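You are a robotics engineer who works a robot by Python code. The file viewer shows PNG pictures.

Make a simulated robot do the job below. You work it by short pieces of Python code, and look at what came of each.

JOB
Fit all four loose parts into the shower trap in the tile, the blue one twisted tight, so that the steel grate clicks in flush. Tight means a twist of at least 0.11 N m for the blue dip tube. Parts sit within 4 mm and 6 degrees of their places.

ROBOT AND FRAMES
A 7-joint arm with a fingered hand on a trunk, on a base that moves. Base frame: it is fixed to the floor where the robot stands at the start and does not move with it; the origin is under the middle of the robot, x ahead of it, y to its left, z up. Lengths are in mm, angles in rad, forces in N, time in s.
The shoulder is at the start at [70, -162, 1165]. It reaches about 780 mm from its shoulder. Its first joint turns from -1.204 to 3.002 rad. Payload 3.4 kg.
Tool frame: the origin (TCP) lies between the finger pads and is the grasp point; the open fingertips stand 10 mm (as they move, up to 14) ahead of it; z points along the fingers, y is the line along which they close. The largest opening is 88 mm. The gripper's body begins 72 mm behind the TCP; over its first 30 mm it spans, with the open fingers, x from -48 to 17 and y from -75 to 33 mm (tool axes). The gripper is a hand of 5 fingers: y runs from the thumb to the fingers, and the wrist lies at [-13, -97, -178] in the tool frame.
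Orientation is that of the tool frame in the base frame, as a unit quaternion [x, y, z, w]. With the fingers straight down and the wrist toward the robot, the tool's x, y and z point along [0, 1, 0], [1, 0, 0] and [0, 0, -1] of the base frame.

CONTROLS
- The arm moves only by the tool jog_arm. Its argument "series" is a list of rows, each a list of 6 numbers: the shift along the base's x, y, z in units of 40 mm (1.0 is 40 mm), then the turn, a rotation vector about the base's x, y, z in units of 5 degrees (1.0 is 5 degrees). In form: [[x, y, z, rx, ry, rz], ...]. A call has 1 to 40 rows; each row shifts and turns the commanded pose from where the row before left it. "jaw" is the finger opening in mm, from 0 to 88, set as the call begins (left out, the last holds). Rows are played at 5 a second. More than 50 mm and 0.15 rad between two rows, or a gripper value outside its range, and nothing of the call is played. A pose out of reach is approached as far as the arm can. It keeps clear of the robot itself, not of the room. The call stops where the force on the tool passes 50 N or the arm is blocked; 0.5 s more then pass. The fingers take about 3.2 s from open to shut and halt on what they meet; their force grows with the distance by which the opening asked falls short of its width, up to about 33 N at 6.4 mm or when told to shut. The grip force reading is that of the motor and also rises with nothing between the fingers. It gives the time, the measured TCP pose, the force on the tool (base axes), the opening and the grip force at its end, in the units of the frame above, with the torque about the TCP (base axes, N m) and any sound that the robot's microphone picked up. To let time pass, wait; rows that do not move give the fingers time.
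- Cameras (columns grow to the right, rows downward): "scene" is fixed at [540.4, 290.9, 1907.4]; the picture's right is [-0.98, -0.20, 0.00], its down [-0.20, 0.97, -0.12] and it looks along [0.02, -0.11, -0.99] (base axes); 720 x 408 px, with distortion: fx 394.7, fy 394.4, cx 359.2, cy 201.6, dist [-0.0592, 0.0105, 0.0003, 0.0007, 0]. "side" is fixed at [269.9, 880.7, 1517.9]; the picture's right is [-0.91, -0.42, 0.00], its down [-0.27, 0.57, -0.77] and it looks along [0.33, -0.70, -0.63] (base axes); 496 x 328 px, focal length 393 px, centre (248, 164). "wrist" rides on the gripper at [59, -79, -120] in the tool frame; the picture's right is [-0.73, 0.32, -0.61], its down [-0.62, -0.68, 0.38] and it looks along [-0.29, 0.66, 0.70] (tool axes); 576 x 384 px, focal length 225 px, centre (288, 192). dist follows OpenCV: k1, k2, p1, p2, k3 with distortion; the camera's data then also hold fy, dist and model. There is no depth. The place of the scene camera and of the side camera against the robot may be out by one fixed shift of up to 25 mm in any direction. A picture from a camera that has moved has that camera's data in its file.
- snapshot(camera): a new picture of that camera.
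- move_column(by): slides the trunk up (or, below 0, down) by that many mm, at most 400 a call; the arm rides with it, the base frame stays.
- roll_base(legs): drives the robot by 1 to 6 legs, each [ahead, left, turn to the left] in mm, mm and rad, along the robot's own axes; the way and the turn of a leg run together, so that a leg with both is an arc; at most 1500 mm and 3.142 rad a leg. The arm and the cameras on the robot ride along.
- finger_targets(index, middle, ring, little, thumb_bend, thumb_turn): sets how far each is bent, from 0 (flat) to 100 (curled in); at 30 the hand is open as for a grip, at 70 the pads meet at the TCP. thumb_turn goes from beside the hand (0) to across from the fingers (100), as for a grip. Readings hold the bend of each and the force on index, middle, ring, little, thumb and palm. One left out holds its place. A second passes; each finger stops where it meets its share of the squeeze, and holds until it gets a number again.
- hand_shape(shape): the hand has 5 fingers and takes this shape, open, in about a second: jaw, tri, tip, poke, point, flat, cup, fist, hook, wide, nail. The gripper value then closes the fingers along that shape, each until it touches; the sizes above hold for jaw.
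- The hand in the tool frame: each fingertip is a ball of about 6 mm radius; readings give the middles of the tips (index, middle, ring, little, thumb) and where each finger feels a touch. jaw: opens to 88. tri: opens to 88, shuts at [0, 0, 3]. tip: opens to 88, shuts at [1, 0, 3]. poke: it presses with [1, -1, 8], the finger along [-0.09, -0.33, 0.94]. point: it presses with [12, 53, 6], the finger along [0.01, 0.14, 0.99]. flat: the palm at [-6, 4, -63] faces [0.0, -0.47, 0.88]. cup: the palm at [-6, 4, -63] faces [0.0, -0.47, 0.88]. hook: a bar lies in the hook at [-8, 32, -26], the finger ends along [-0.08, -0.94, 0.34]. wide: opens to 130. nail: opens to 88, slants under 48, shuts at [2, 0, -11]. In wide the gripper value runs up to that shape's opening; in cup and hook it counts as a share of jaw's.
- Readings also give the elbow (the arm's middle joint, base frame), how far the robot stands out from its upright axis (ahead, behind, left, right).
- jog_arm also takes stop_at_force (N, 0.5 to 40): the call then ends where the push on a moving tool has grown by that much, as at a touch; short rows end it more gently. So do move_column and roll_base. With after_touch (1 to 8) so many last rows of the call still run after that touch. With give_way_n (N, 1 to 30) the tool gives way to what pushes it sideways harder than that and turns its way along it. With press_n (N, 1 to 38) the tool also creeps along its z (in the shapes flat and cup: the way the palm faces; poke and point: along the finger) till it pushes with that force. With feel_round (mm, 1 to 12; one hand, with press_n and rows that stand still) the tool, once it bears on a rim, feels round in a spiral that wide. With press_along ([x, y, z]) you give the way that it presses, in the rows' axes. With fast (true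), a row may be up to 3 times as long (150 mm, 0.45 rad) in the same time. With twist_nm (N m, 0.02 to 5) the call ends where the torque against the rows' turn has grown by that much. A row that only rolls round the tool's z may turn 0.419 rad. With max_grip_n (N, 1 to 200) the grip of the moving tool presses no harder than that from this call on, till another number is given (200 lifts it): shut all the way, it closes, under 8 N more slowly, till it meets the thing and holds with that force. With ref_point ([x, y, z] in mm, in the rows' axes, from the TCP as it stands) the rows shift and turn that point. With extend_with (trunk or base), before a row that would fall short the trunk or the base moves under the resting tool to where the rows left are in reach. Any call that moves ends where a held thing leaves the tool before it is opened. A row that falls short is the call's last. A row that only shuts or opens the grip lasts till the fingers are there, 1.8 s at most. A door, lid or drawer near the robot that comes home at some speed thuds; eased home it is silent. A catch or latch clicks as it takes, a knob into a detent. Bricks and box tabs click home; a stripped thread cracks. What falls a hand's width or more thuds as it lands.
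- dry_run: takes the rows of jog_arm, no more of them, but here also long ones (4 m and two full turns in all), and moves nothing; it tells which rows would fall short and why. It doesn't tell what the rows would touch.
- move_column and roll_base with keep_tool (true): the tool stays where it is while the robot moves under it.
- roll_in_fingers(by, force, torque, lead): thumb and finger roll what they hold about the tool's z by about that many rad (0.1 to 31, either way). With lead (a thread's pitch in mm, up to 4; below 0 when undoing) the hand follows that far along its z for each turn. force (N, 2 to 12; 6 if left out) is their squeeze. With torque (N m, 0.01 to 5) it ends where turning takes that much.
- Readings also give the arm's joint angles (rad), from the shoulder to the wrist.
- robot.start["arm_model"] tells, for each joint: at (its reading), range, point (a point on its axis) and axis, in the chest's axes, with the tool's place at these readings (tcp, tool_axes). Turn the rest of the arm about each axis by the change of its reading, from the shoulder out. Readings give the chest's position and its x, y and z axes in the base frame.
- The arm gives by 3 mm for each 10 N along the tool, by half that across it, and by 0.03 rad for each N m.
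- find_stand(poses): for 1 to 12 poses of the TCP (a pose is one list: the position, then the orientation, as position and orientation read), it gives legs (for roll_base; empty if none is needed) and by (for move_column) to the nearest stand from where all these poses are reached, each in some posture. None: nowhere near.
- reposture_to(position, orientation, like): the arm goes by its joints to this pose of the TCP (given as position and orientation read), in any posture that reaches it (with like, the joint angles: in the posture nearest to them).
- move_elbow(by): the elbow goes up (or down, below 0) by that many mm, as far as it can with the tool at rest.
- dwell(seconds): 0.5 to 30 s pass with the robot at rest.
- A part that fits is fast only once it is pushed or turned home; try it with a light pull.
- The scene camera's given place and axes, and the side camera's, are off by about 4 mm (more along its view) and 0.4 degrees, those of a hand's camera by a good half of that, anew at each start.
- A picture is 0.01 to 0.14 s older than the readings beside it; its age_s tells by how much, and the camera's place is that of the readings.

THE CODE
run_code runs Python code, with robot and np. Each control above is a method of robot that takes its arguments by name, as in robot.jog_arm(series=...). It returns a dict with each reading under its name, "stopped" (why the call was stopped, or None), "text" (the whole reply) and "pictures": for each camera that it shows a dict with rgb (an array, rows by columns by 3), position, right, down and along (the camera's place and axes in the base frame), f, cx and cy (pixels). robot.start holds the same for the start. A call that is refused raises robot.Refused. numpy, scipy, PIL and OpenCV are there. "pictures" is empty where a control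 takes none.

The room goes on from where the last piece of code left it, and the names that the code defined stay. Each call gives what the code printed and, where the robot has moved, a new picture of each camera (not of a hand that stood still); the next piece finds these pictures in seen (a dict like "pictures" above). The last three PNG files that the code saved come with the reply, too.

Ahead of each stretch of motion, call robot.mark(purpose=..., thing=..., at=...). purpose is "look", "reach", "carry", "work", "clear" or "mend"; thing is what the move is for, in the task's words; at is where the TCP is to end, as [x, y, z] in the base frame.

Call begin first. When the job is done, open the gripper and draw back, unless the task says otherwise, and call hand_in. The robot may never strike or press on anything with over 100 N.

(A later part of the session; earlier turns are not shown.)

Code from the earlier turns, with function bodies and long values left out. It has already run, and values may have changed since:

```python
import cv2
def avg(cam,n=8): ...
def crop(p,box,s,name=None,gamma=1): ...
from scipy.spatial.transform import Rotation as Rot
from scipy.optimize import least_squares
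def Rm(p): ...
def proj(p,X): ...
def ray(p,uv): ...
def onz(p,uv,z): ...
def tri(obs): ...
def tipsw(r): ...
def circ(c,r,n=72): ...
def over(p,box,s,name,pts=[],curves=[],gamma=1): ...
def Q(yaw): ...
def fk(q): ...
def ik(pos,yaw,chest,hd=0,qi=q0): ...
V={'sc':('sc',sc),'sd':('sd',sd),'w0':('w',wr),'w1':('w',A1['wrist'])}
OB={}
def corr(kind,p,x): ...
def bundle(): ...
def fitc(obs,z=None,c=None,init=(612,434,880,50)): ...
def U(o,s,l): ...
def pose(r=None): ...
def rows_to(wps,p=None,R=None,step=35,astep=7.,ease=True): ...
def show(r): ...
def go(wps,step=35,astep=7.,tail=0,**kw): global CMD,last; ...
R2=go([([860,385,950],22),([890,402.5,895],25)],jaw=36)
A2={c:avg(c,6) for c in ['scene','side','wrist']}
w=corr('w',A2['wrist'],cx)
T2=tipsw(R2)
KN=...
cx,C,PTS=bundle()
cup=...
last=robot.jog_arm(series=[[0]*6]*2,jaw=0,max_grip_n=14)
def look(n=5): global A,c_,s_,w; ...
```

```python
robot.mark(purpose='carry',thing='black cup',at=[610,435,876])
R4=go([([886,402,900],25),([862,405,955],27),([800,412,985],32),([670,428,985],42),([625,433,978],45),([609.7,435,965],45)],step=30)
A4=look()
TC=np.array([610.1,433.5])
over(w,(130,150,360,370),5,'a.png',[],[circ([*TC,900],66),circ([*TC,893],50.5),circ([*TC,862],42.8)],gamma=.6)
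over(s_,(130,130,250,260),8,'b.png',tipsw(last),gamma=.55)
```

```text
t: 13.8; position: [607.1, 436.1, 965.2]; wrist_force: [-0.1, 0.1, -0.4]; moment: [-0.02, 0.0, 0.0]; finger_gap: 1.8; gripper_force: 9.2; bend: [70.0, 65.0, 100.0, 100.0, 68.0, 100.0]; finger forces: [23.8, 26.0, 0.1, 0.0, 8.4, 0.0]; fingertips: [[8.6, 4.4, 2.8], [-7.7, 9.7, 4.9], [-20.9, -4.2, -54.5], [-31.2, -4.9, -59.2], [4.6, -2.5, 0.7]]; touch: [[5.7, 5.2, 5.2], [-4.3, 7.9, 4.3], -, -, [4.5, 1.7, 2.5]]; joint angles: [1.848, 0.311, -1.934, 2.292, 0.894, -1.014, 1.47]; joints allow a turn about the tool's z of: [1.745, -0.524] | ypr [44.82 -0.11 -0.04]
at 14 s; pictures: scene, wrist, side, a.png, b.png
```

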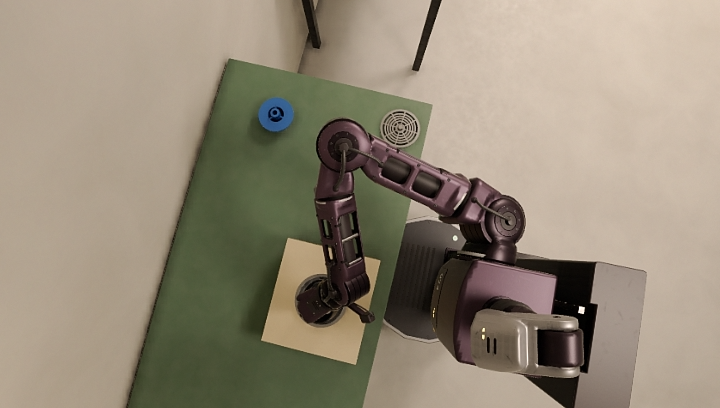

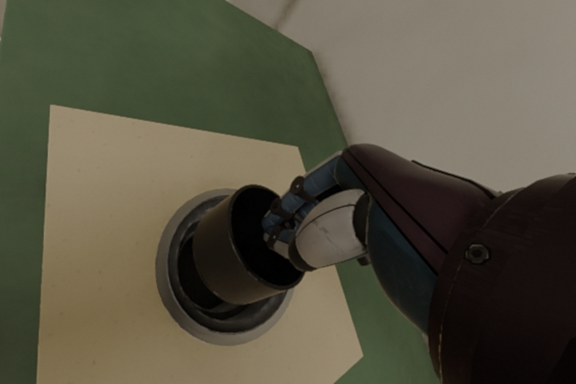

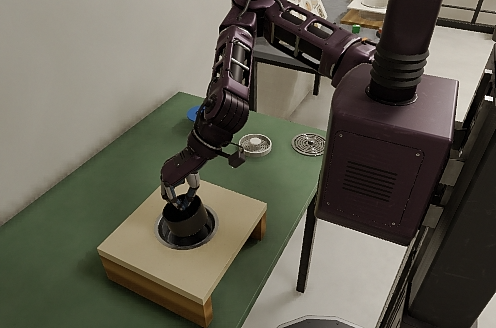

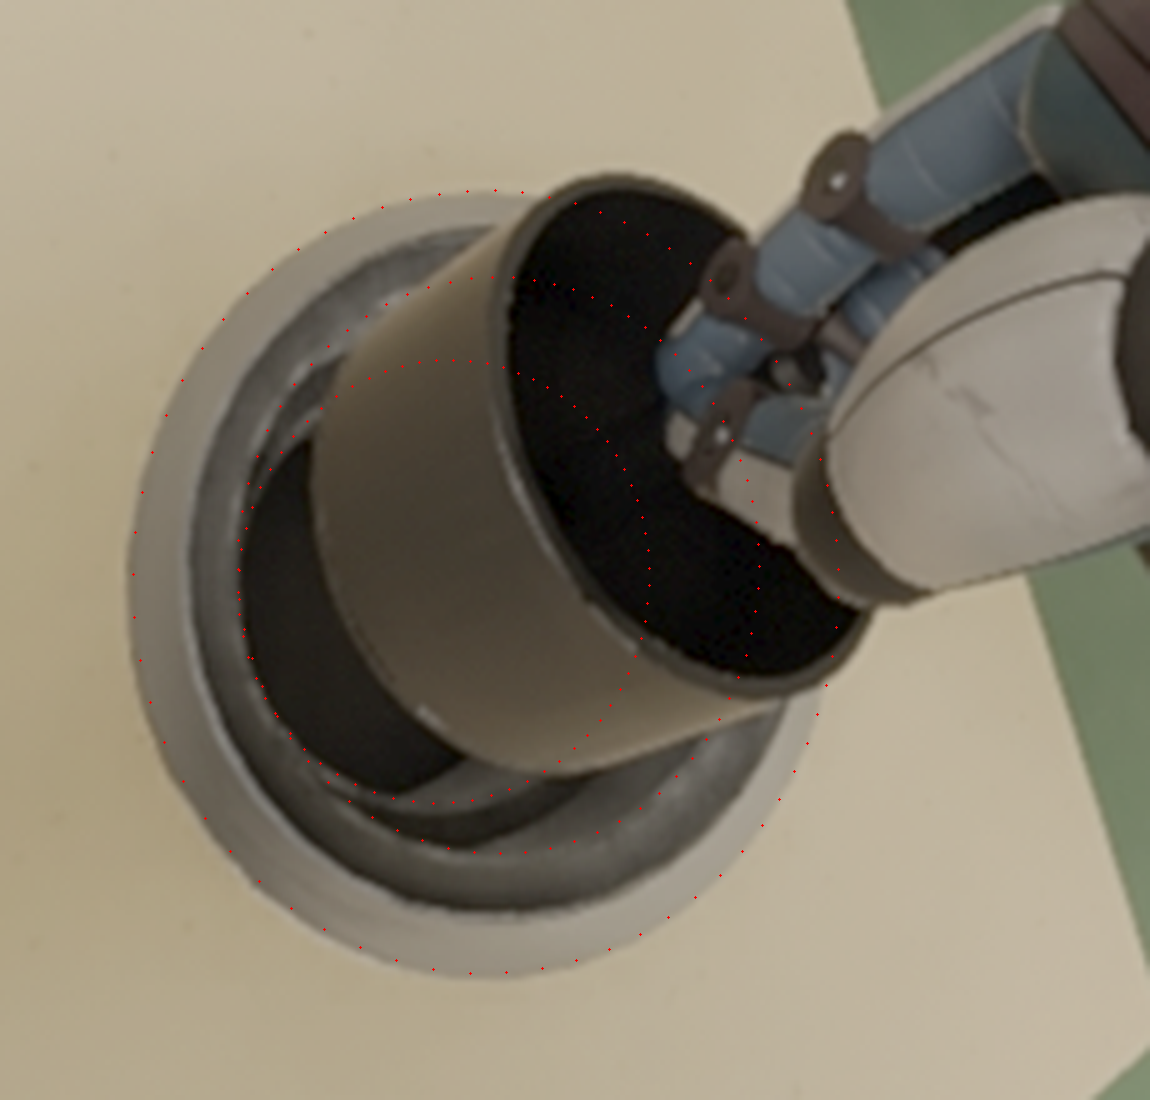

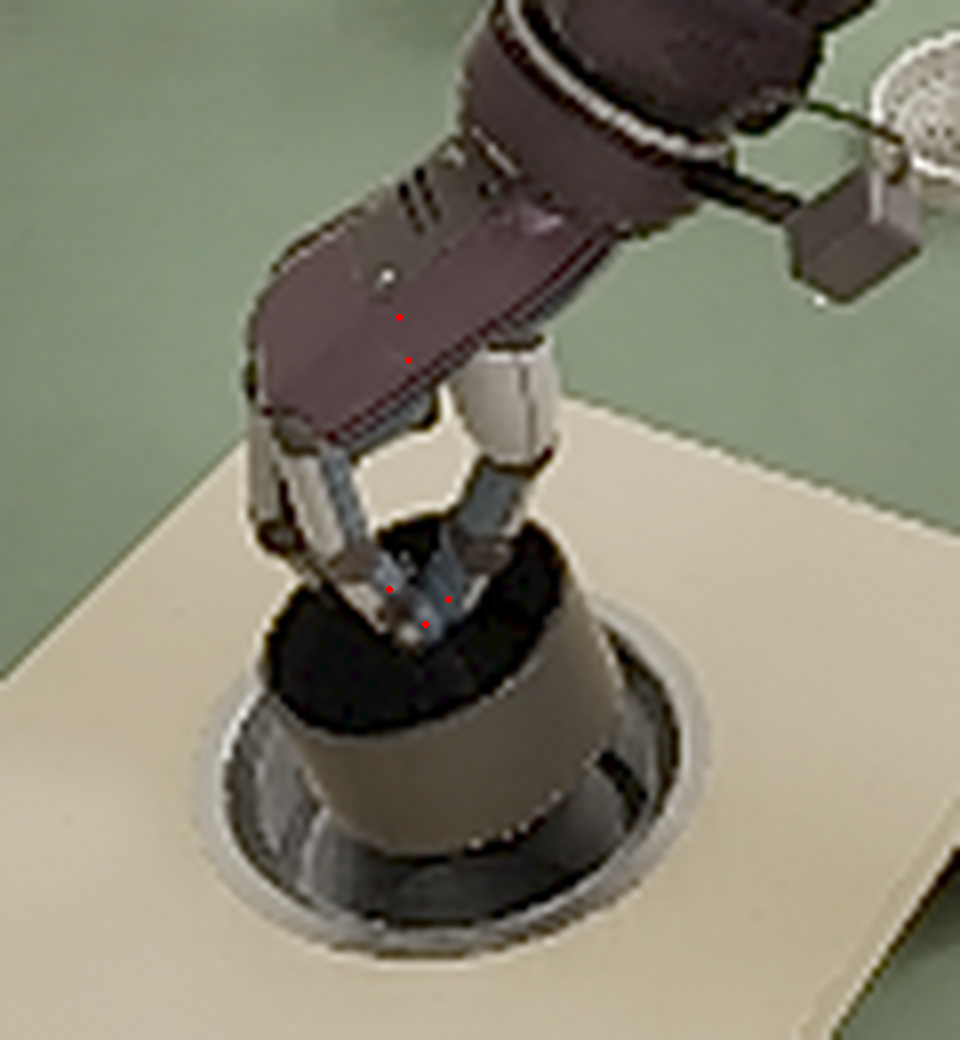

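```python
V['w4']=('w',A4['wrist'])
g=cv2.cvtColor(A4['wrist']['rgb'],cv2.COLOR_RGB2GRAY).astype(np.float32)
cs=cv2.cornerSubPix(A4['wrist']['rgb'][...,0].astype(np.float32),np.array([[[50,105]],[[297,146]],[[363,356]]],np.float32),(5,5),(-1,-1),(3,40,.001))[:,0]+.5; print(cs)
print([onz(w,u,900) for u in cs])
OB['t3']['w4']=tuple(cs[1]); OB['t1']['w4']=tuple(cs[2]); OB['t4']=dict(sc=(190+831/5,220+726/5),w4=tuple(cs[0]))
cx,C,PTS=bundle(); w=C['w4']; s_=corr('sd',A4['side'],cx)
print('outer',fitc([(C['sc'],U((190,220),5,[(525,404),(790,404),(657,268),(657,540)])),(C['sd'],U((70,170),8,[(672,470),(1192,420),(960,254),(900,640)])),(C['w1'],U((0,90),6,[(0,467),(267,740),(0,1080),(200,572),(170,948)])),(w,U((130,150),5,[(126,590),(480,190),(490,981),(226,310),(215,840),(740,865),(822,705),(350,217),(350,947),(630,946)]))]))
def circ3(c,n,r,m=180):
    n=np.array(n)/np.linalg.norm(n); a=np.cross(n,[0,1,0]); a/=np.linalg.norm(a); b=np.cross(n,a); t=np.linspace(0,2*np.pi,m)[:,None]
    return c+r*(np.cos(t)*a+np.sin(t)*b)
def fitpose(obs,init):
    """obs: (cam, pts, height along axis, radius)"""
    def f(x):
        n=np.array([x[3],x[4],1.]); n/=np.linalg.norm(n); res=[]
        for p,us,h,r in obs:
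            c=x[:3]+h*n; poly=proj(p,circ3(c,n,r,360)); 
            for u in us:
                d=np.linalg.norm(poly-u,axis=1); i=min(np.argmin(d),358); t=poly[i+1]-poly[i]; t/=np.linalg.norm(t); e=u-poly[i]; res.append(t[0]*e[1]-t[1]*e[0])
        return res
    s=least_squares(f,init,x_scale=[1,1,1,.02,.02]); n=np.array([*s.x[3:5],1]); n/=np.linalg.norm(n)
    print('centre',s.x[:3],'n',n.round(3),'tilt',np.degrees(np.arccos(n[2])).round(1),'rms',np.std(s.fun).round(2)); return s.x[:3],n
cc,nn=fitpose([(w,U((130,150),5,[(612,171),(533,210),(489,340),(503,480),(580,605),(680,680),(770,699),(850,655),(720,210)]),0,39.5),
 (w,U((130,150),5,[(310,480),(335,610),(420,725),(540,774),(335,370)]),-43,39),
 (s_,U((130,130),8,[(259,670),(290,590),(360,738),(480,695),(567,580),(420,514)]),0,39.5),
 (s_,U((130,130),8,[(420,856),(540,815),(615,730)]),-43,39)],[607,436,955,0,0])
over(w,(130,150,360,370),5,'a.png',[],[circ3(cc,nn,39.5,60),circ3(cc-43*nn,nn,39,60)],gamma=.6)
over(s_,(130,130,250,260),8,'b.png',[],[circ3(cc,nn,39.5,60),circ3(cc-43*nn,nn,39,60)],gamma=.55)
p,R=pose(); print(R.inv().apply(cc-p),R.inv().apply(nn))
```

```text
[[ 50.24 104.62]
 [297.72 146.82]
 [363.46 355.93]]
[array([493.61, 567.48, 900.  ]), array([734.26, 558.81, 900.  ]), array([724.6 , 298.31, 900.  ])]
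[ -1.4   -5.73 -10.53  -0.76   0.18   0.24  -0.01   0.27   0.18   1.03   0.15   1.25   0.11  -0.04   0.02   1.49  -0.27  -2.7   -0.01   0.03  -0.06] 6.955802291415975
bluehub [844.59 -28.38 856.73] [1.89 1.57 2.37] {'sc': (0.1, 0.1), 'sd': (0.1, 0.3), 'w0': (0.4, -0.2)}
whiteknob [643.12  11.33 822.63] [1.11 1.23 1.77] {'sc': (0.2, -0.4), 'sd': (0.2, 0.1), 'w0': (0.1, -0.2), 'w1': (-0.2, -0.1)}
grateknob [498.28 -69.7  813.53] [1.21 1.19 2.3 ] {'sc': (0.1, -0.5), 'sd': (-0.2, 0.1), 'w0': (-0.1, -0.1)}
corner1 [ 419.48 -158.12  799.  ] [1.15 1.41 3.01] {'sc': (-0.3, 0.4), 'sd': (-0.1, -0.2), 'w0': (0.0, 0.2)}
corner2 [1035.25 -182.6   798.02] [2.89 2.35 3.21] {'sc': (0.0, -0.1), 'sd': (-0.1, -0.1), 'w0': (-0.2, 0.0)}
pin [888.57 402.42 862.42] [1.76 0.71 2.43] {'sc': (-0.1, 0.3), 'sd': (-0.1, -0.0), 'w1': (-0.0, 0.2), 'w2': (0.1, 0.1)}
t1 [725.26 297.87 899.65] [1.32 0.73 1.65] {'sc': (-0.1, -0.0), 'sd': (-0.0, -0.0), 'w1': (-0.0, 0.1), 'w4': (0.0, -0.0)}
t2 [484.82 307.04 898.03] [1.25 1.47 2.45] {'sc': (-0.2, 0.0), 'sd': (0.2, -0.0)}
t3 [734.52 558.63 900.1 ] [1.5  0.94 1.66] {'sc': (0.2, 0.0), 'sd': (-0.1, 0.1), 'w4': (0.1, 0.1)}
t4 [493.41 569.46 897.33] [1.11 2.61 3.61] {'sc': (-0.1, -0.0), 'w4': (-0.0, 0.0)}
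outer (array([609.61, 433.35, 900.94,  66.14]), 0.5)
centre [609.32 439.99 956.43] n [0.22 0.08 0.97] tilt 13.4 rms 0.8
[1.21 4.31 8.78] [-0.1   0.21 -0.97]
at 14 s; pictures: a.png, b.png
```

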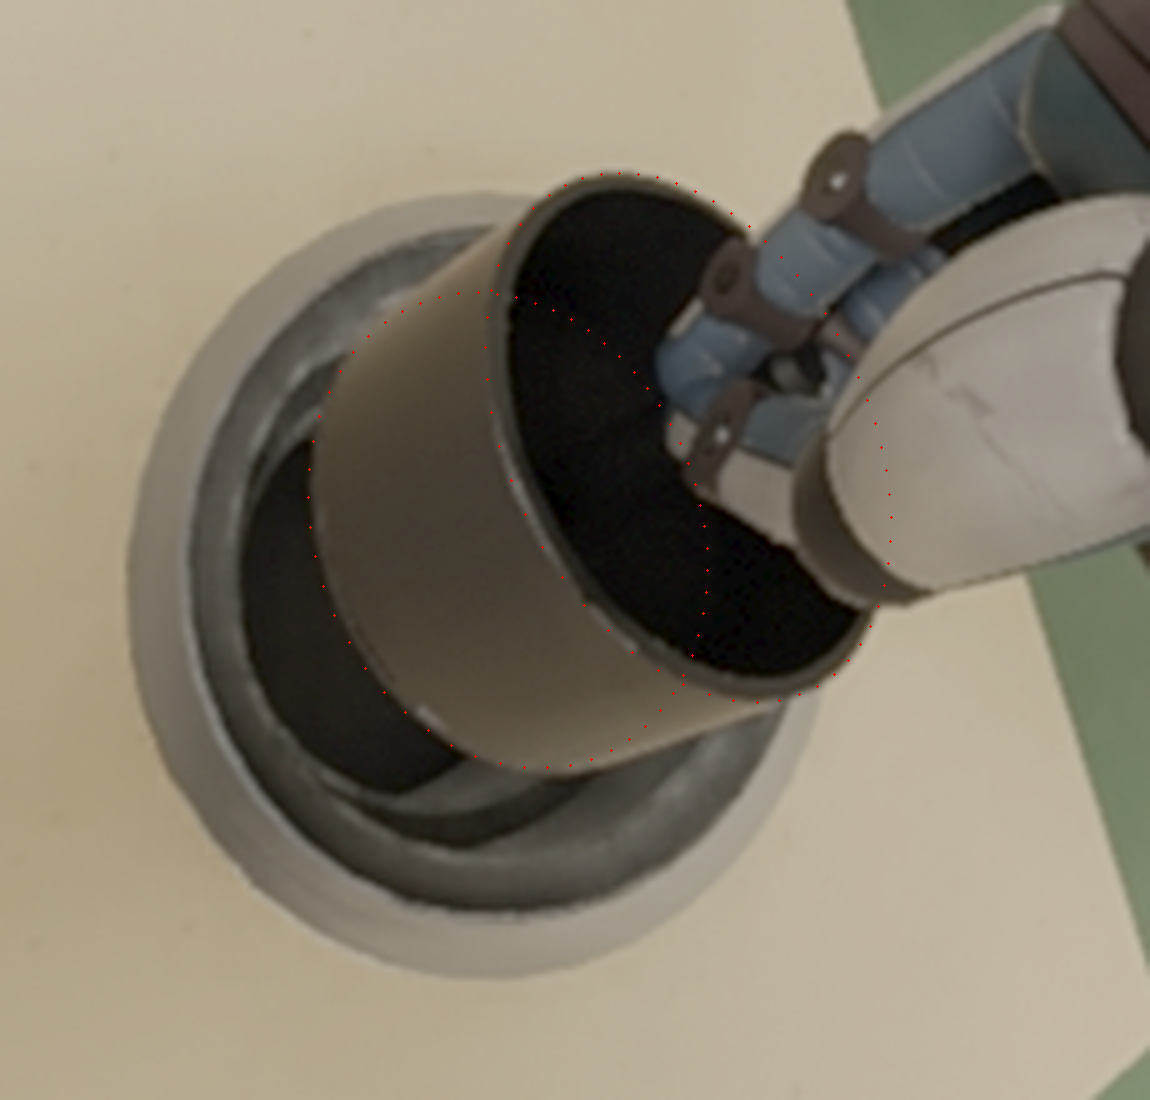

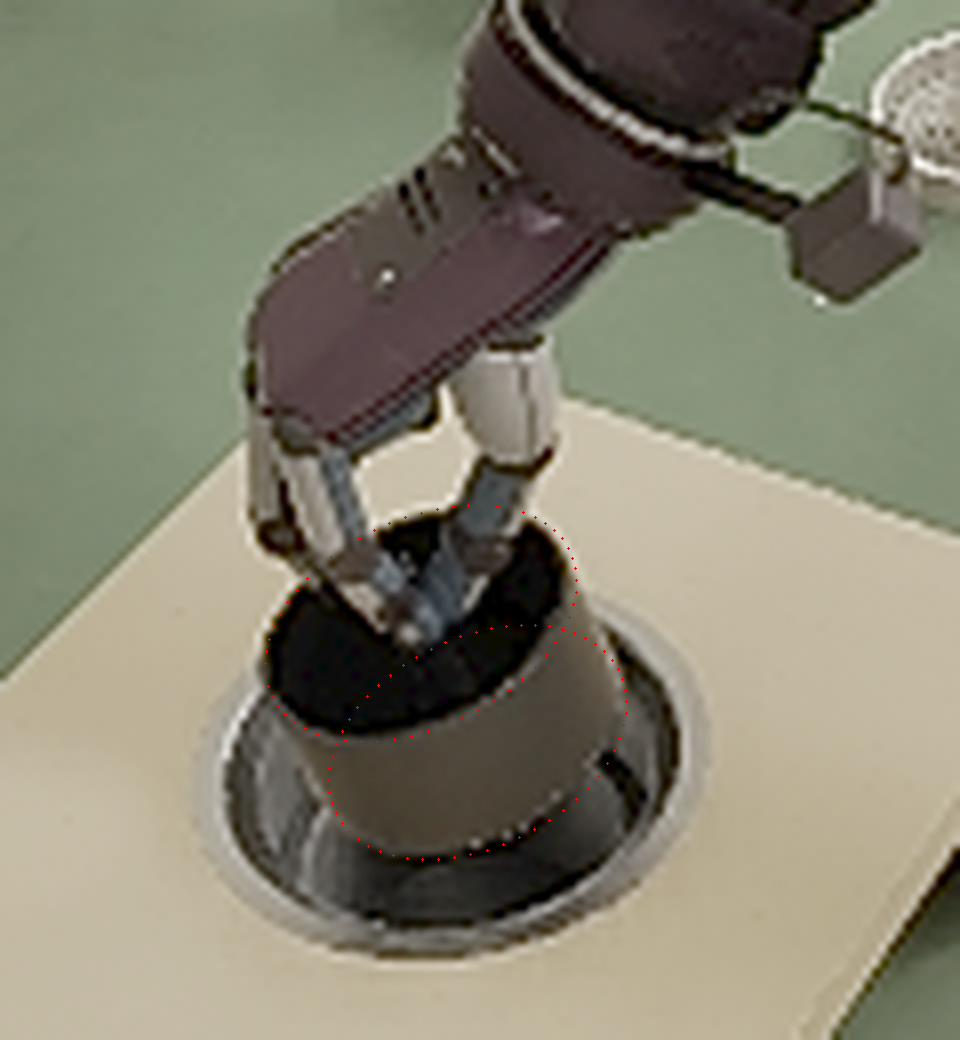

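```python
TC=np.array([609.7,433.4])
p,R=pose(); ct=R.inv().apply(cc-p); nt=R.inv().apply(nn)
def level(R,nt):
    n=R.apply(nt); a=np.cross(n,[0,0,1]); return Rot.from_rotvec(a/np.linalg.norm(a)*np.arccos(n[2]))*R
Rl=level(R,nt)
def tcp_for(z): return np.r_[TC,z]-Rl.apply(ct)
print(tcp_for(952),tcp_for(866))
CMD=pose()
robot.mark(purpose='carry',thing='black cup',at=tcp_for(866).tolist())
R5=go([(tcp_for(952),Rl),(tcp_for(920),Rl)],step=14,astep=5)
A5=look(); p,R=pose(); cc=p+R.apply(ct); nn=R.apply(nt); print(cc,nn)
over(w,(130,150,360,370),5,'a.png',[],[circ3(cc,nn,39.5,60),circ([*TC,900.9],66)],gamma=.6)
over(s_,(140,170,240,260),10,'b.png',[],[circ3(cc,nn,39.5,60),circ([*TC,900.9],66)],gamma=.55)
```

```text
[605.66 428.83 959.73] [605.66 428.83 873.73]
t: 15.3; position: [606.0, 427.7, 927.7]; wrist_force: [-0.1, 0.2, -0.9]; moment: [0.0, -0.01, 0.02]; finger_gap: 1.8; gripper_force: 10.0; bend: [70.0, 65.0, 100.0, 100.0, 68.0, 100.0]; finger forces: [23.8, 26.1, 0.0, 0.0, 8.4, 0.0]; fingertips: [[8.6, 4.4, 2.8], [-8.1, 9.0, 6.0], [-20.9, -4.2, -54.5], [-31.2, -4.9, -59.2], [4.6, -2.5, 0.7]]; touch: [[6.0, 4.9, 4.5], [-5.1, 8.2, 4.6], -, -, [4.1, 0.6, 1.9]]; joint angles: [1.669, 0.319, -2.042, 2.409, 0.375, -1.234, 1.635]; joints allow a turn about the tool's z of: [0.175, -2.618] | ypr [ 45.4  -12.63   4.77]
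[610.03 432.28 919.96] [0. 0. 1.]
at 15 s; pictures: scene, wrist, side, a.png, b.png
```

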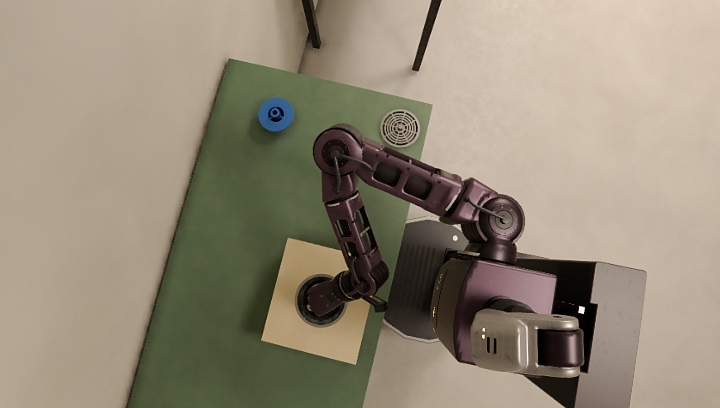

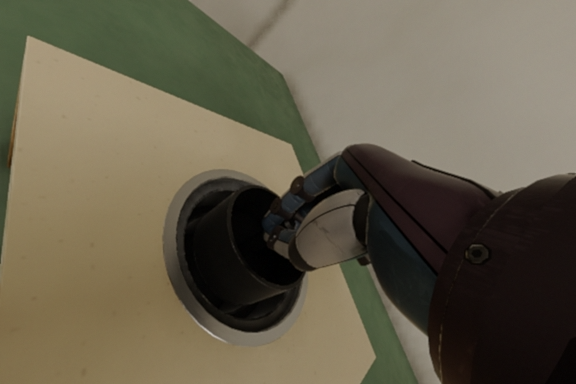

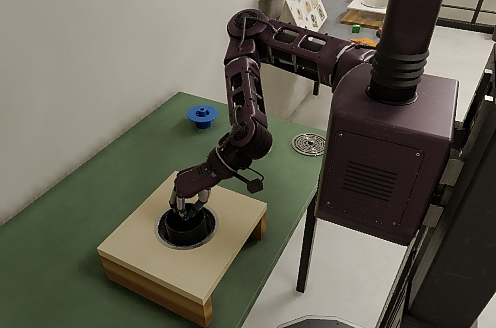

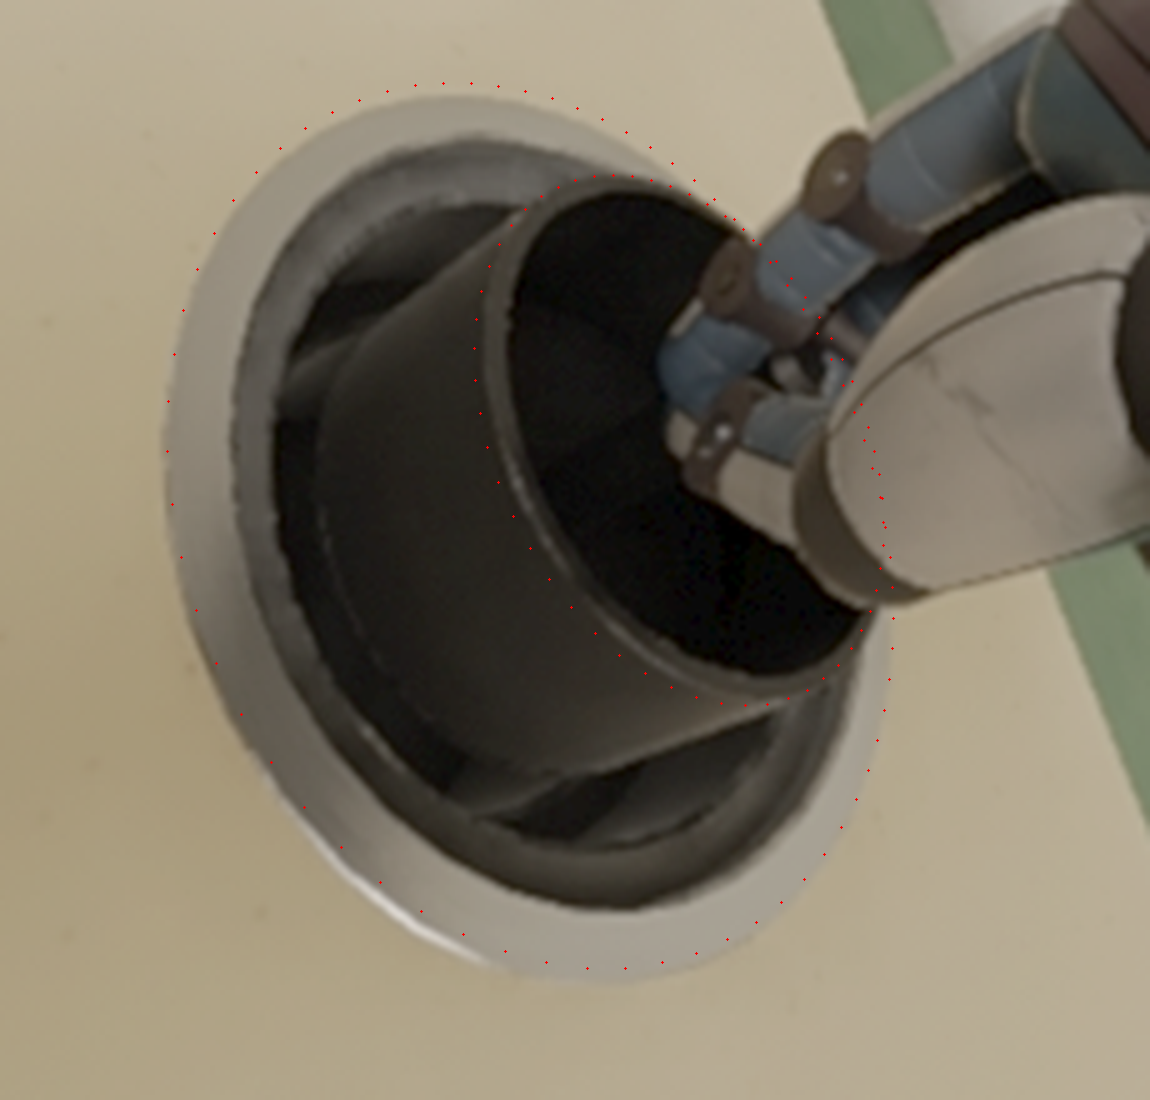

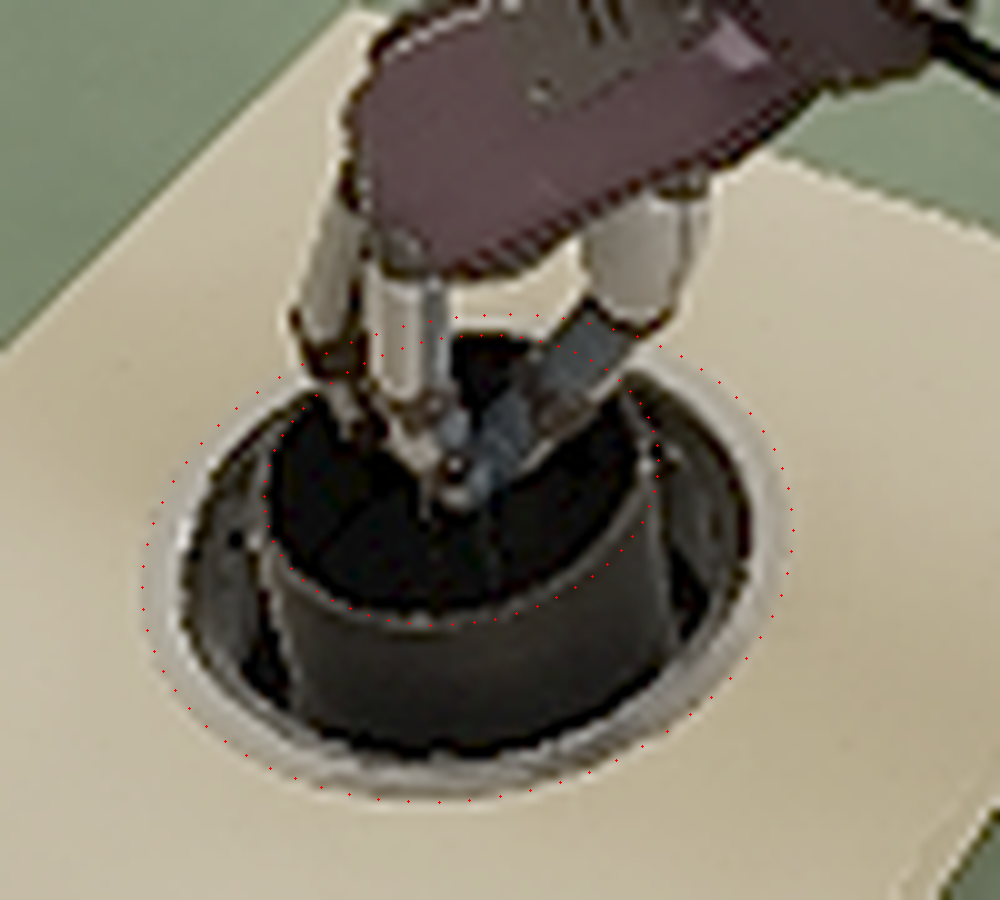

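```python
ring=U((130,150),5,[(163,460),(460,93),(610,984),(891,650),(320,848),(420,930),(200,265),(300,135),(620,135),(820,880),(213,670)])
print(fitc([(w,ring)],z=900.5))
tc,tn=fitpose([(w,ring,0,66.1)],[610,433,900,0,0])
cc2,nn2=fitpose([(w,U((130,150),5,[(622,175),(533,210),(484,350),(503,480),(580,600),(680,680),(770,697),(850,652),(720,208)]),0,39.5),
 (w,U((130,150),5,[(316,480),(340,610),(425,725),(550,776),(335,380)]),-43,39),
 (s_,U((140,170),10,[(262,510),(420,628),(655,455),(490,330),(300,590),(590,565)]),0,39.5)],[609,433,920,0,0])
```

```text
(array([609.21, 432.01, 900.5 ,  66.08]), 0.32)
centre [608.85 431.93 900.93] n [0.01 0.01 1.  ] tilt 0.7 rms 0.42
centre [611.49 432.58 920.19] n [-0.01  0.02  1.  ] tilt 1.4 rms 0.61
at 15 s; pictures: none, as the robot has not moved
```

```python
CMD=pose(); p,R=CMD
R6=go([(p+[-2.1,0.3,-9],R),(p+[-2.1,0.3,-64],R)],step=4,stop_at_force=4)
A6=look(); p,R=pose(); cc=p+R.apply(ct); nn=R.apply(nt); print(cc,nn)
over(w,(130,120,380,370),5,'a.png',[],[circ3(cc,nn,39.5,60),circ([*TC,900.9],66)],gamma=.5)
over(s_,(140,170,240,260),10,'b.png',[],[circ3(cc,nn,39.5,60),circ([*TC,900.9],66)],gamma=.5)
```

```text
t: 19.5; position: [605.1, 428.8, 863.6]; wrist_force: [-1.0, -0.5, -0.4]; moment: [0.02, 0.0, 0.0]; finger_gap: 1.0; gripper_force: 9.7; bend: [70.0, 69.0, 100.0, 100.0, 68.0, 100.0]; finger forces: [15.4, 16.7, 0.0, 0.0, 7.5, 0.1]; fingertips: [[8.3, 4.1, 4.2], [-10.0, 5.3, 4.2], [-20.9, -4.2, -54.5], [-31.2, -4.9, -59.2], [4.6, -2.5, 0.7]]; touch: [[4.6, 3.6, 4.0], [-7.3, 7.6, 3.9], -, -, [2.7, 0.5, 1.6]]; joint angles: [1.492, 0.3, -2.14, 2.307, 0.169, -1.229, 1.646]; joints allow a turn about the tool's z of: [0.175, -2.793] | ypr [ 45.4  -12.63   4.77]
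[609.13 433.38 855.86] [0. 0. 1.]
at 19 s; pictures: scene, wrist, side, a.png, b.png
```

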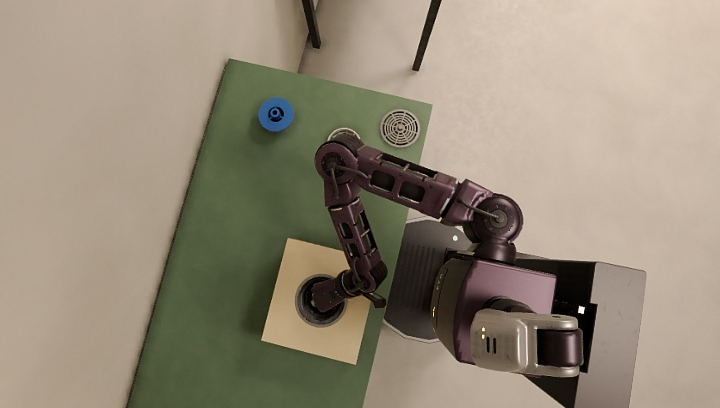

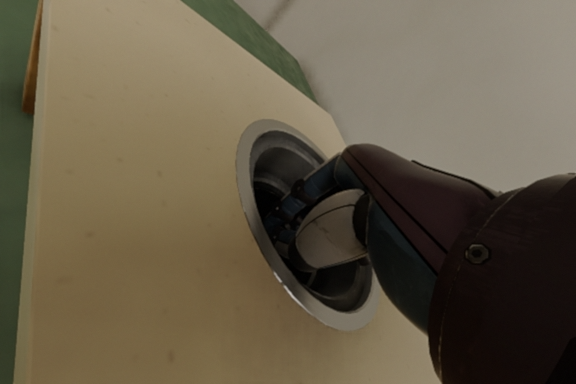

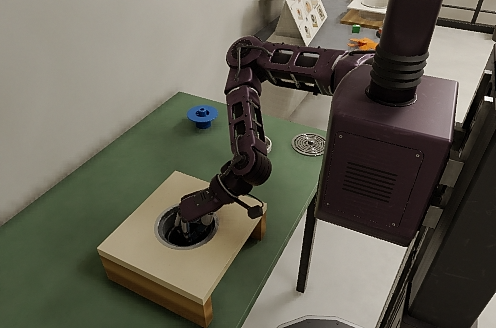

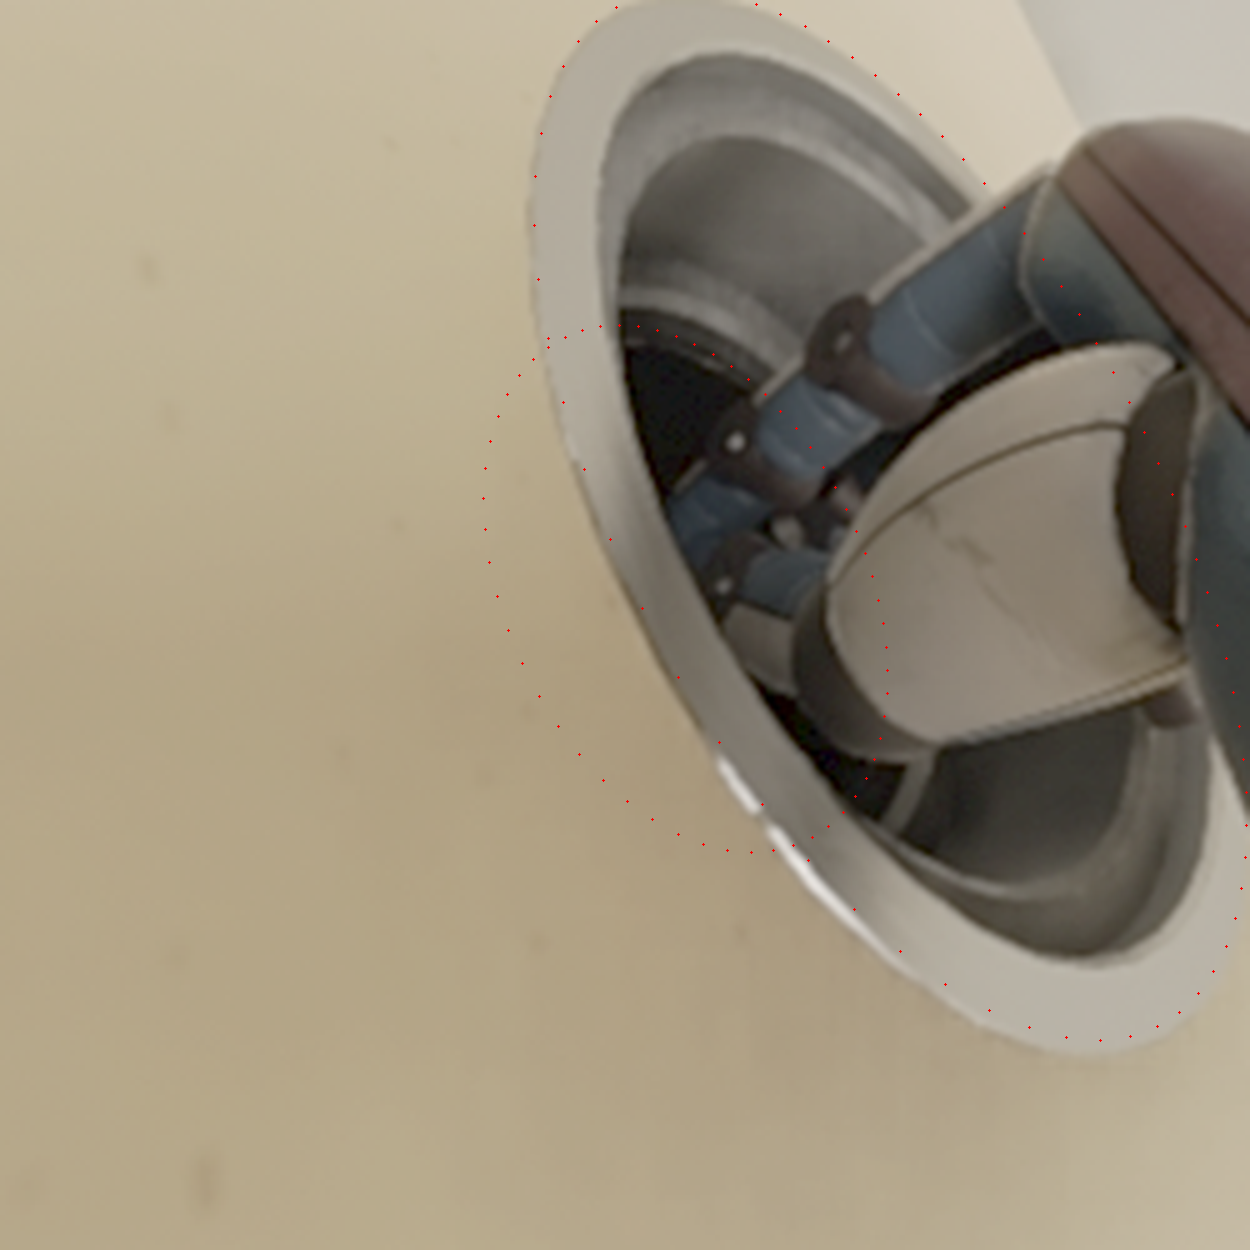

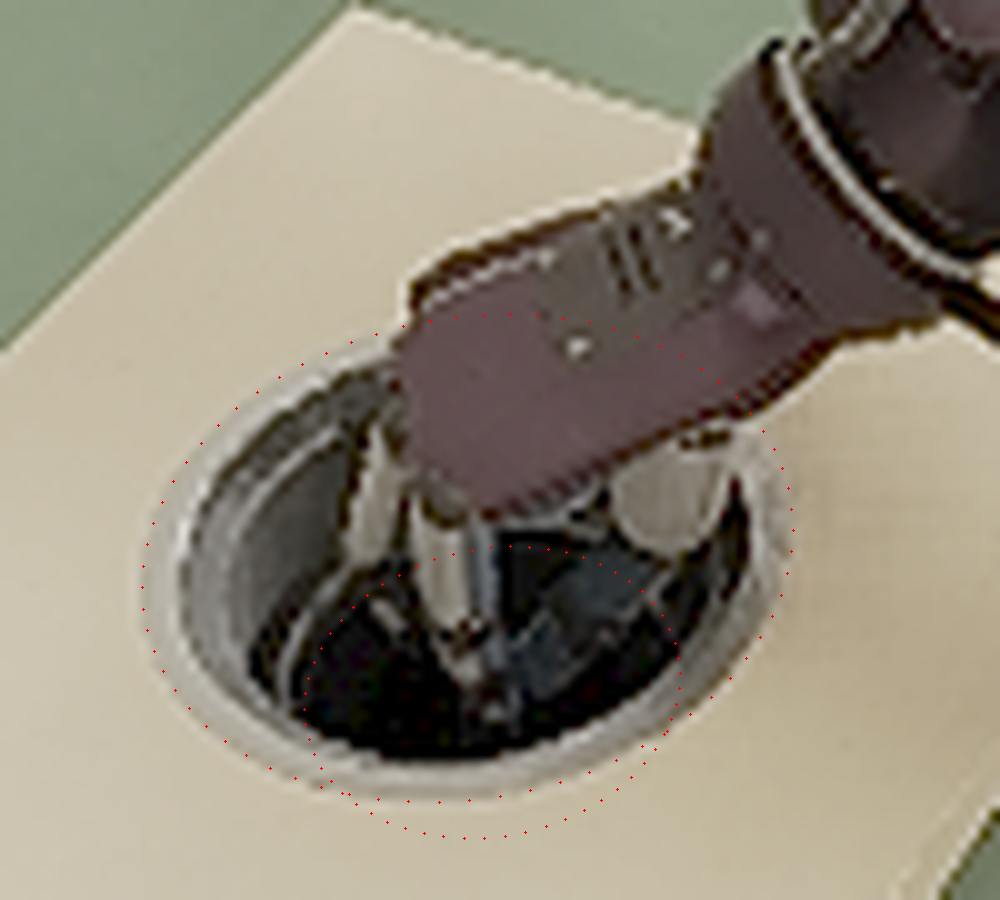

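```python
last=robot.jog_arm(series=[[0,0,-1.5/40,0,0,0]]*6,stop_at_force=3); show(last); R7=last
A7=look(); p,R=pose(); cc=p+R.apply(ct); nn=R.apply(nt); print(cc,nn)
over(w,(200,100,420,350),5,'a.png',[],[circ3(cc,nn,39.5,60),circ([*TC,900.9],66)],gamma=.5)
over(s_,(140,170,240,260),10,'b.png',[],[circ3(cc,nn,39.5,60),circ([*TC,900.9],66)],gamma=.5)
```

```text
t: 20.7; position: [604.4, 429.1, 863.4]; wrist_force: [0.3, -0.3, 0.9]; moment: [0.01, 0.01, 0.0]; finger_gap: 0.3; gripper_force: 13.0; bend: [70.0, 70.0, 100.0, 100.0, 72.0, 100.0]; finger forces: [9.2, 9.3, 0.1, 0.0, 10.4, 0.0]; fingertips: [[7.1, 4.2, 4.1], [-12.1, 4.6, 4.4], [-20.9, -4.2, -54.5], [-31.2, -4.9, -59.2], [2.1, -1.6, 0.8]]; touch: [[4.1, 3.2, 3.4], [-9.9, 4.9, 2.4], -, -, [1.2, 1.7, 1.5]]; joint angles: [1.485, 0.302, -2.142, 2.304, 0.162, -1.227, 1.642]; joints allow a turn about the tool's z of: [0.175, -2.793]; stopped in row 4: the force on the tool changed by as much as was asked; the commanded pose now lies on the row's line, as far along as the tool got | ypr [ 45.4  -12.63   4.77]
[608.43 433.68 855.66] [0. 0. 1.]
at 21 s; pictures: scene, wrist, side, a.png, b.png
```

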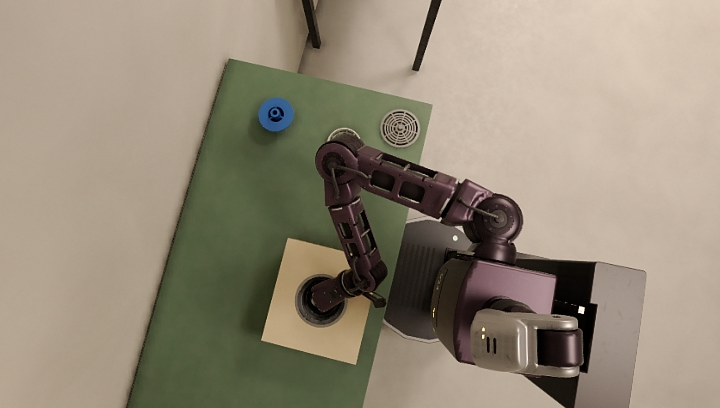

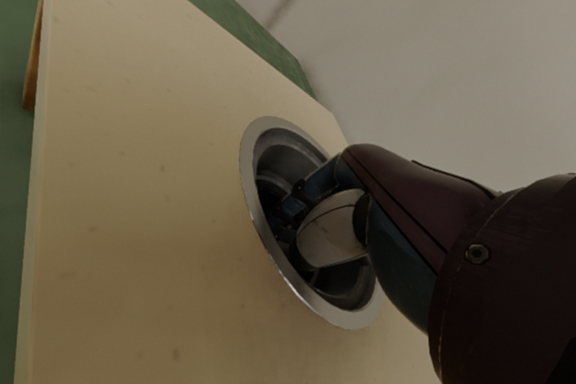

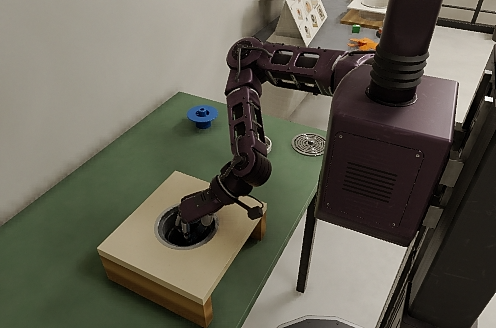

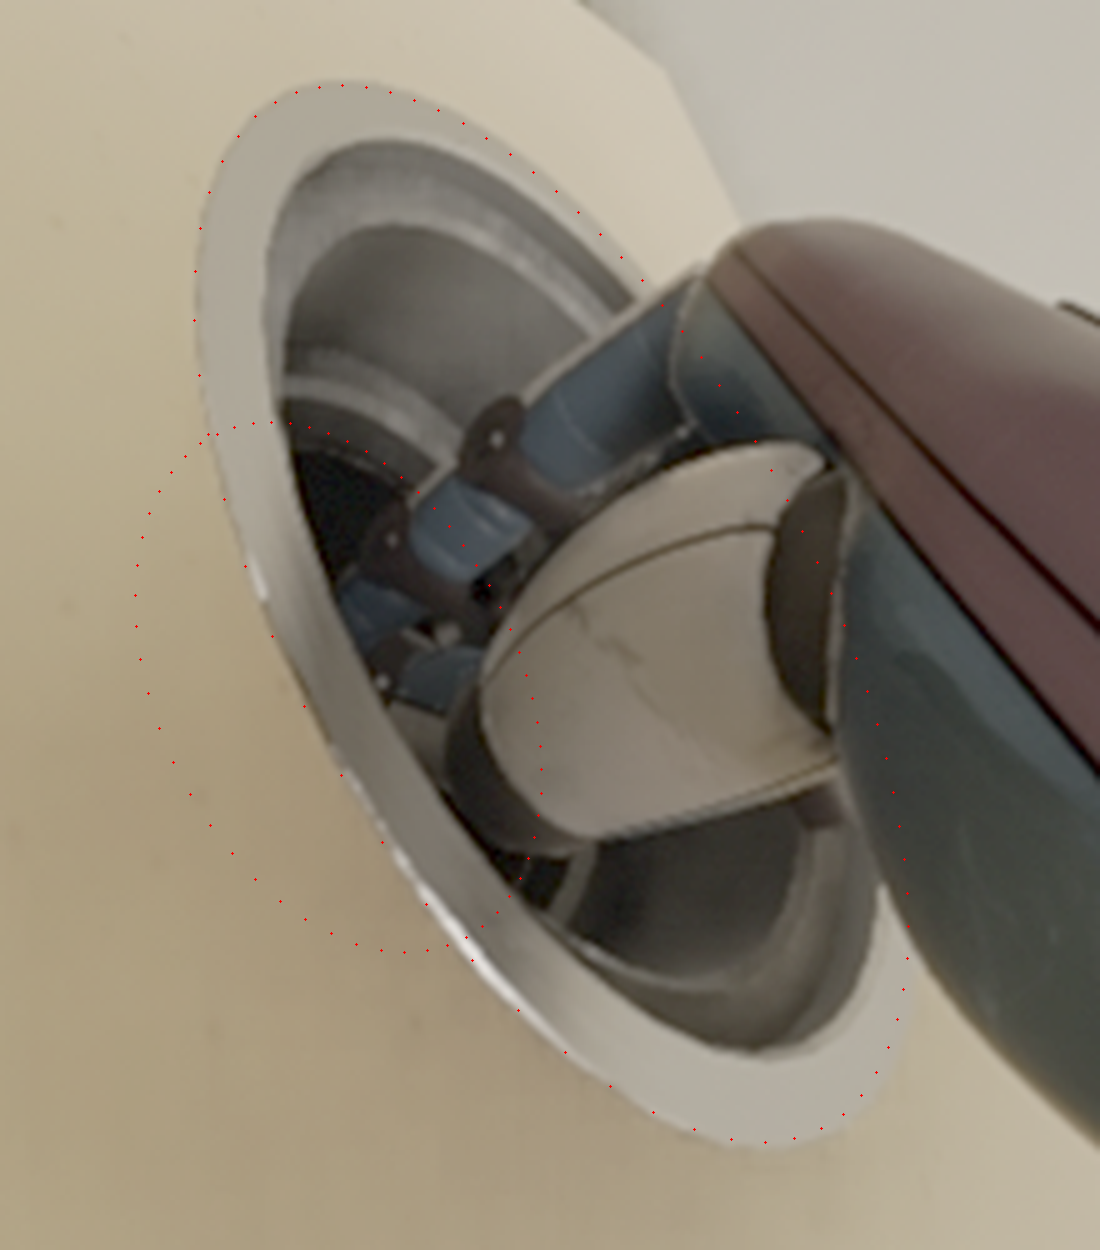

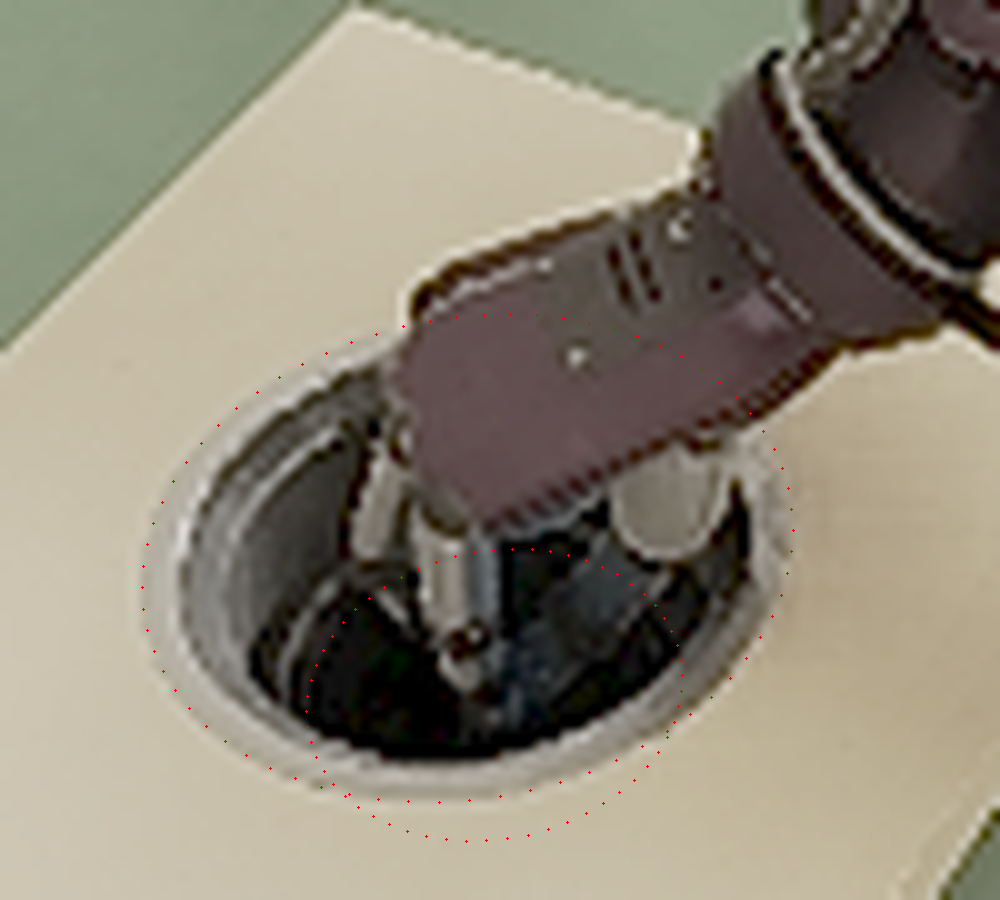

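```python
robot.mark(purpose='clear',thing='black cup',at=[615,420,960])
last=robot.jog_arm(series=[[0]*6],jaw=24); show(last)
```

```text
t: 22.1; position: [608.4, 430.0, 863.7]; wrist_force: [7.4, 5.8, 4.5]; mean force: [3.87, 2.7, 2.62]; moment: [-0.28, 0.39, 0.04]; finger_gap: 27.0; gripper_force: 0.0; bend: [59.0, 59.0, 96.0, 97.0, 58.0, 100.0]; finger forces: [0.0, 0.0, 0.0, 0.1, 10.0, 0.0]; fingertips: [[6.8, 17.9, 3.2], [-8.0, 18.7, 3.5], [-21.6, -4.9, -46.9], [-31.2, -6.6, -52.9], [-0.3, -20.2, 1.6]]; touch: [-, -, -, -, [3.2, -40.1, -38.6]]; joint angles: [1.494, 0.298, -2.135, 2.297, 0.185, -1.22, 1.639]; joints allow a turn about the tool's z of: [0.175, -2.793] | ypr [ 45.37 -12.05   4.26]
at 22 s; pictures: scene, wrist, side
```

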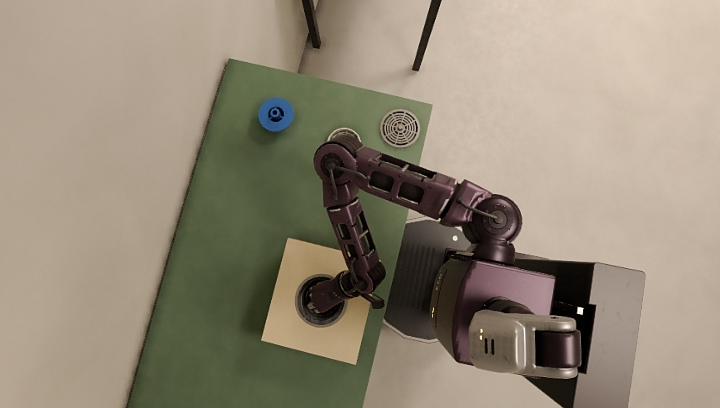

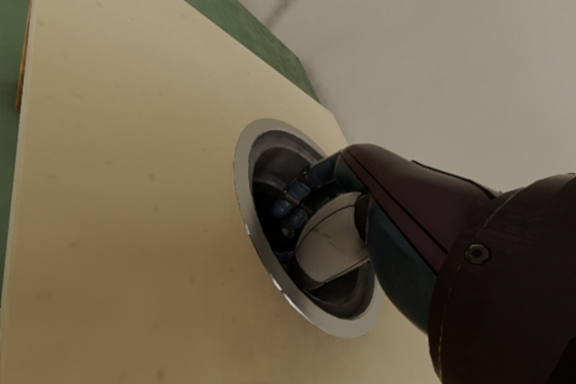

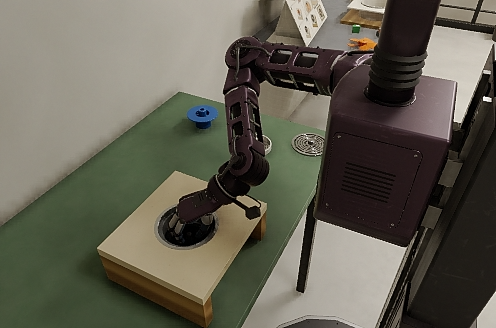

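```python
CMD=pose(R7); p,R=CMD
robot.mark(purpose='clear',thing='black cup',at=[609,431,925])
go([(p+[3.5,2,10],R),(p+[4,2,62],R)],step=20)
R8=last; A8=look(3)
over(w,(130,140,360,370),5,'c.png',[[*TC,874]],[circ([*TC,854],39.5),circ([*TC,900.9],66)],gamma=.5)
robot.mark(purpose='reach',thing='blue dip tube',at=[844.6,-28.4,854])
CMD=pose()
R9=go([([640,380,955],38),([815,20,935],0),([844.6,-28.4,895],-5)],jaw=44)
A9=look()
over(w,(150,150,340,340),6,'a.png',list(tipsw(last))+[PTS['bluehub']],[circ([844.6,-28.4,843.5],50)],gamma=.7)
over(s_,(160,60,250,140),10,'b.png',tipsw(last),gamma=.6)
```

```text
t: 24.1; position: [610.3, 431.0, 922.7]; wrist_force: [-0.7, -0.6, 0.2]; moment: [-0.01, 0.04, -0.02]; finger_gap: 26.1; gripper_force: 0.0; bend: [59.0, 59.0, 95.0, 97.0, 58.0, 100.0]; finger forces: [0.0, 0.0, 0.0, 0.0, 0.1, 0.0]; fingertips: [[6.8, 17.9, 3.2], [-8.0, 18.7, 3.5], [-21.1, -6.0, -47.0], [-31.3, -6.8, -51.8], [1.0, -18.9, 2.1]]; joint angles: [1.655, 0.319, -2.028, 2.396, 0.38, -1.232, 1.616]; joints allow a turn about the tool's z of: [0.175, -2.618] | ypr [ 45.39 -12.49   4.71]
t: 28.5; position: [842.2, -28.7, 896.7]; wrist_force: [0.7, -0.2, 0.2]; moment: [0.01, 0.0, 0.01]; finger_gap: 43.4; gripper_force: 0.0; bend: [50.0, 50.0, 95.0, 97.0, 52.0, 100.0]; finger forces: [0.1, 0.0, 0.0, 0.0, 0.1, 0.0]; fingertips: [[7.2, 27.3, 3.6], [-7.8, 28.4, 3.0], [-21.1, -6.0, -47.0], [-31.3, -6.8, -51.8], [0.3, -29.0, 1.4]]; joint angles: [1.689, 0.99, -2.119, 1.265, 1.438, -0.565, 0.532]; joints allow a turn about the tool's z of: [1.745, 0.0] | ypr [-4.78 -0.24 -0.09]
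at 29 s; pictures: scene, wrist, side, c.png, a.png, b.png
```

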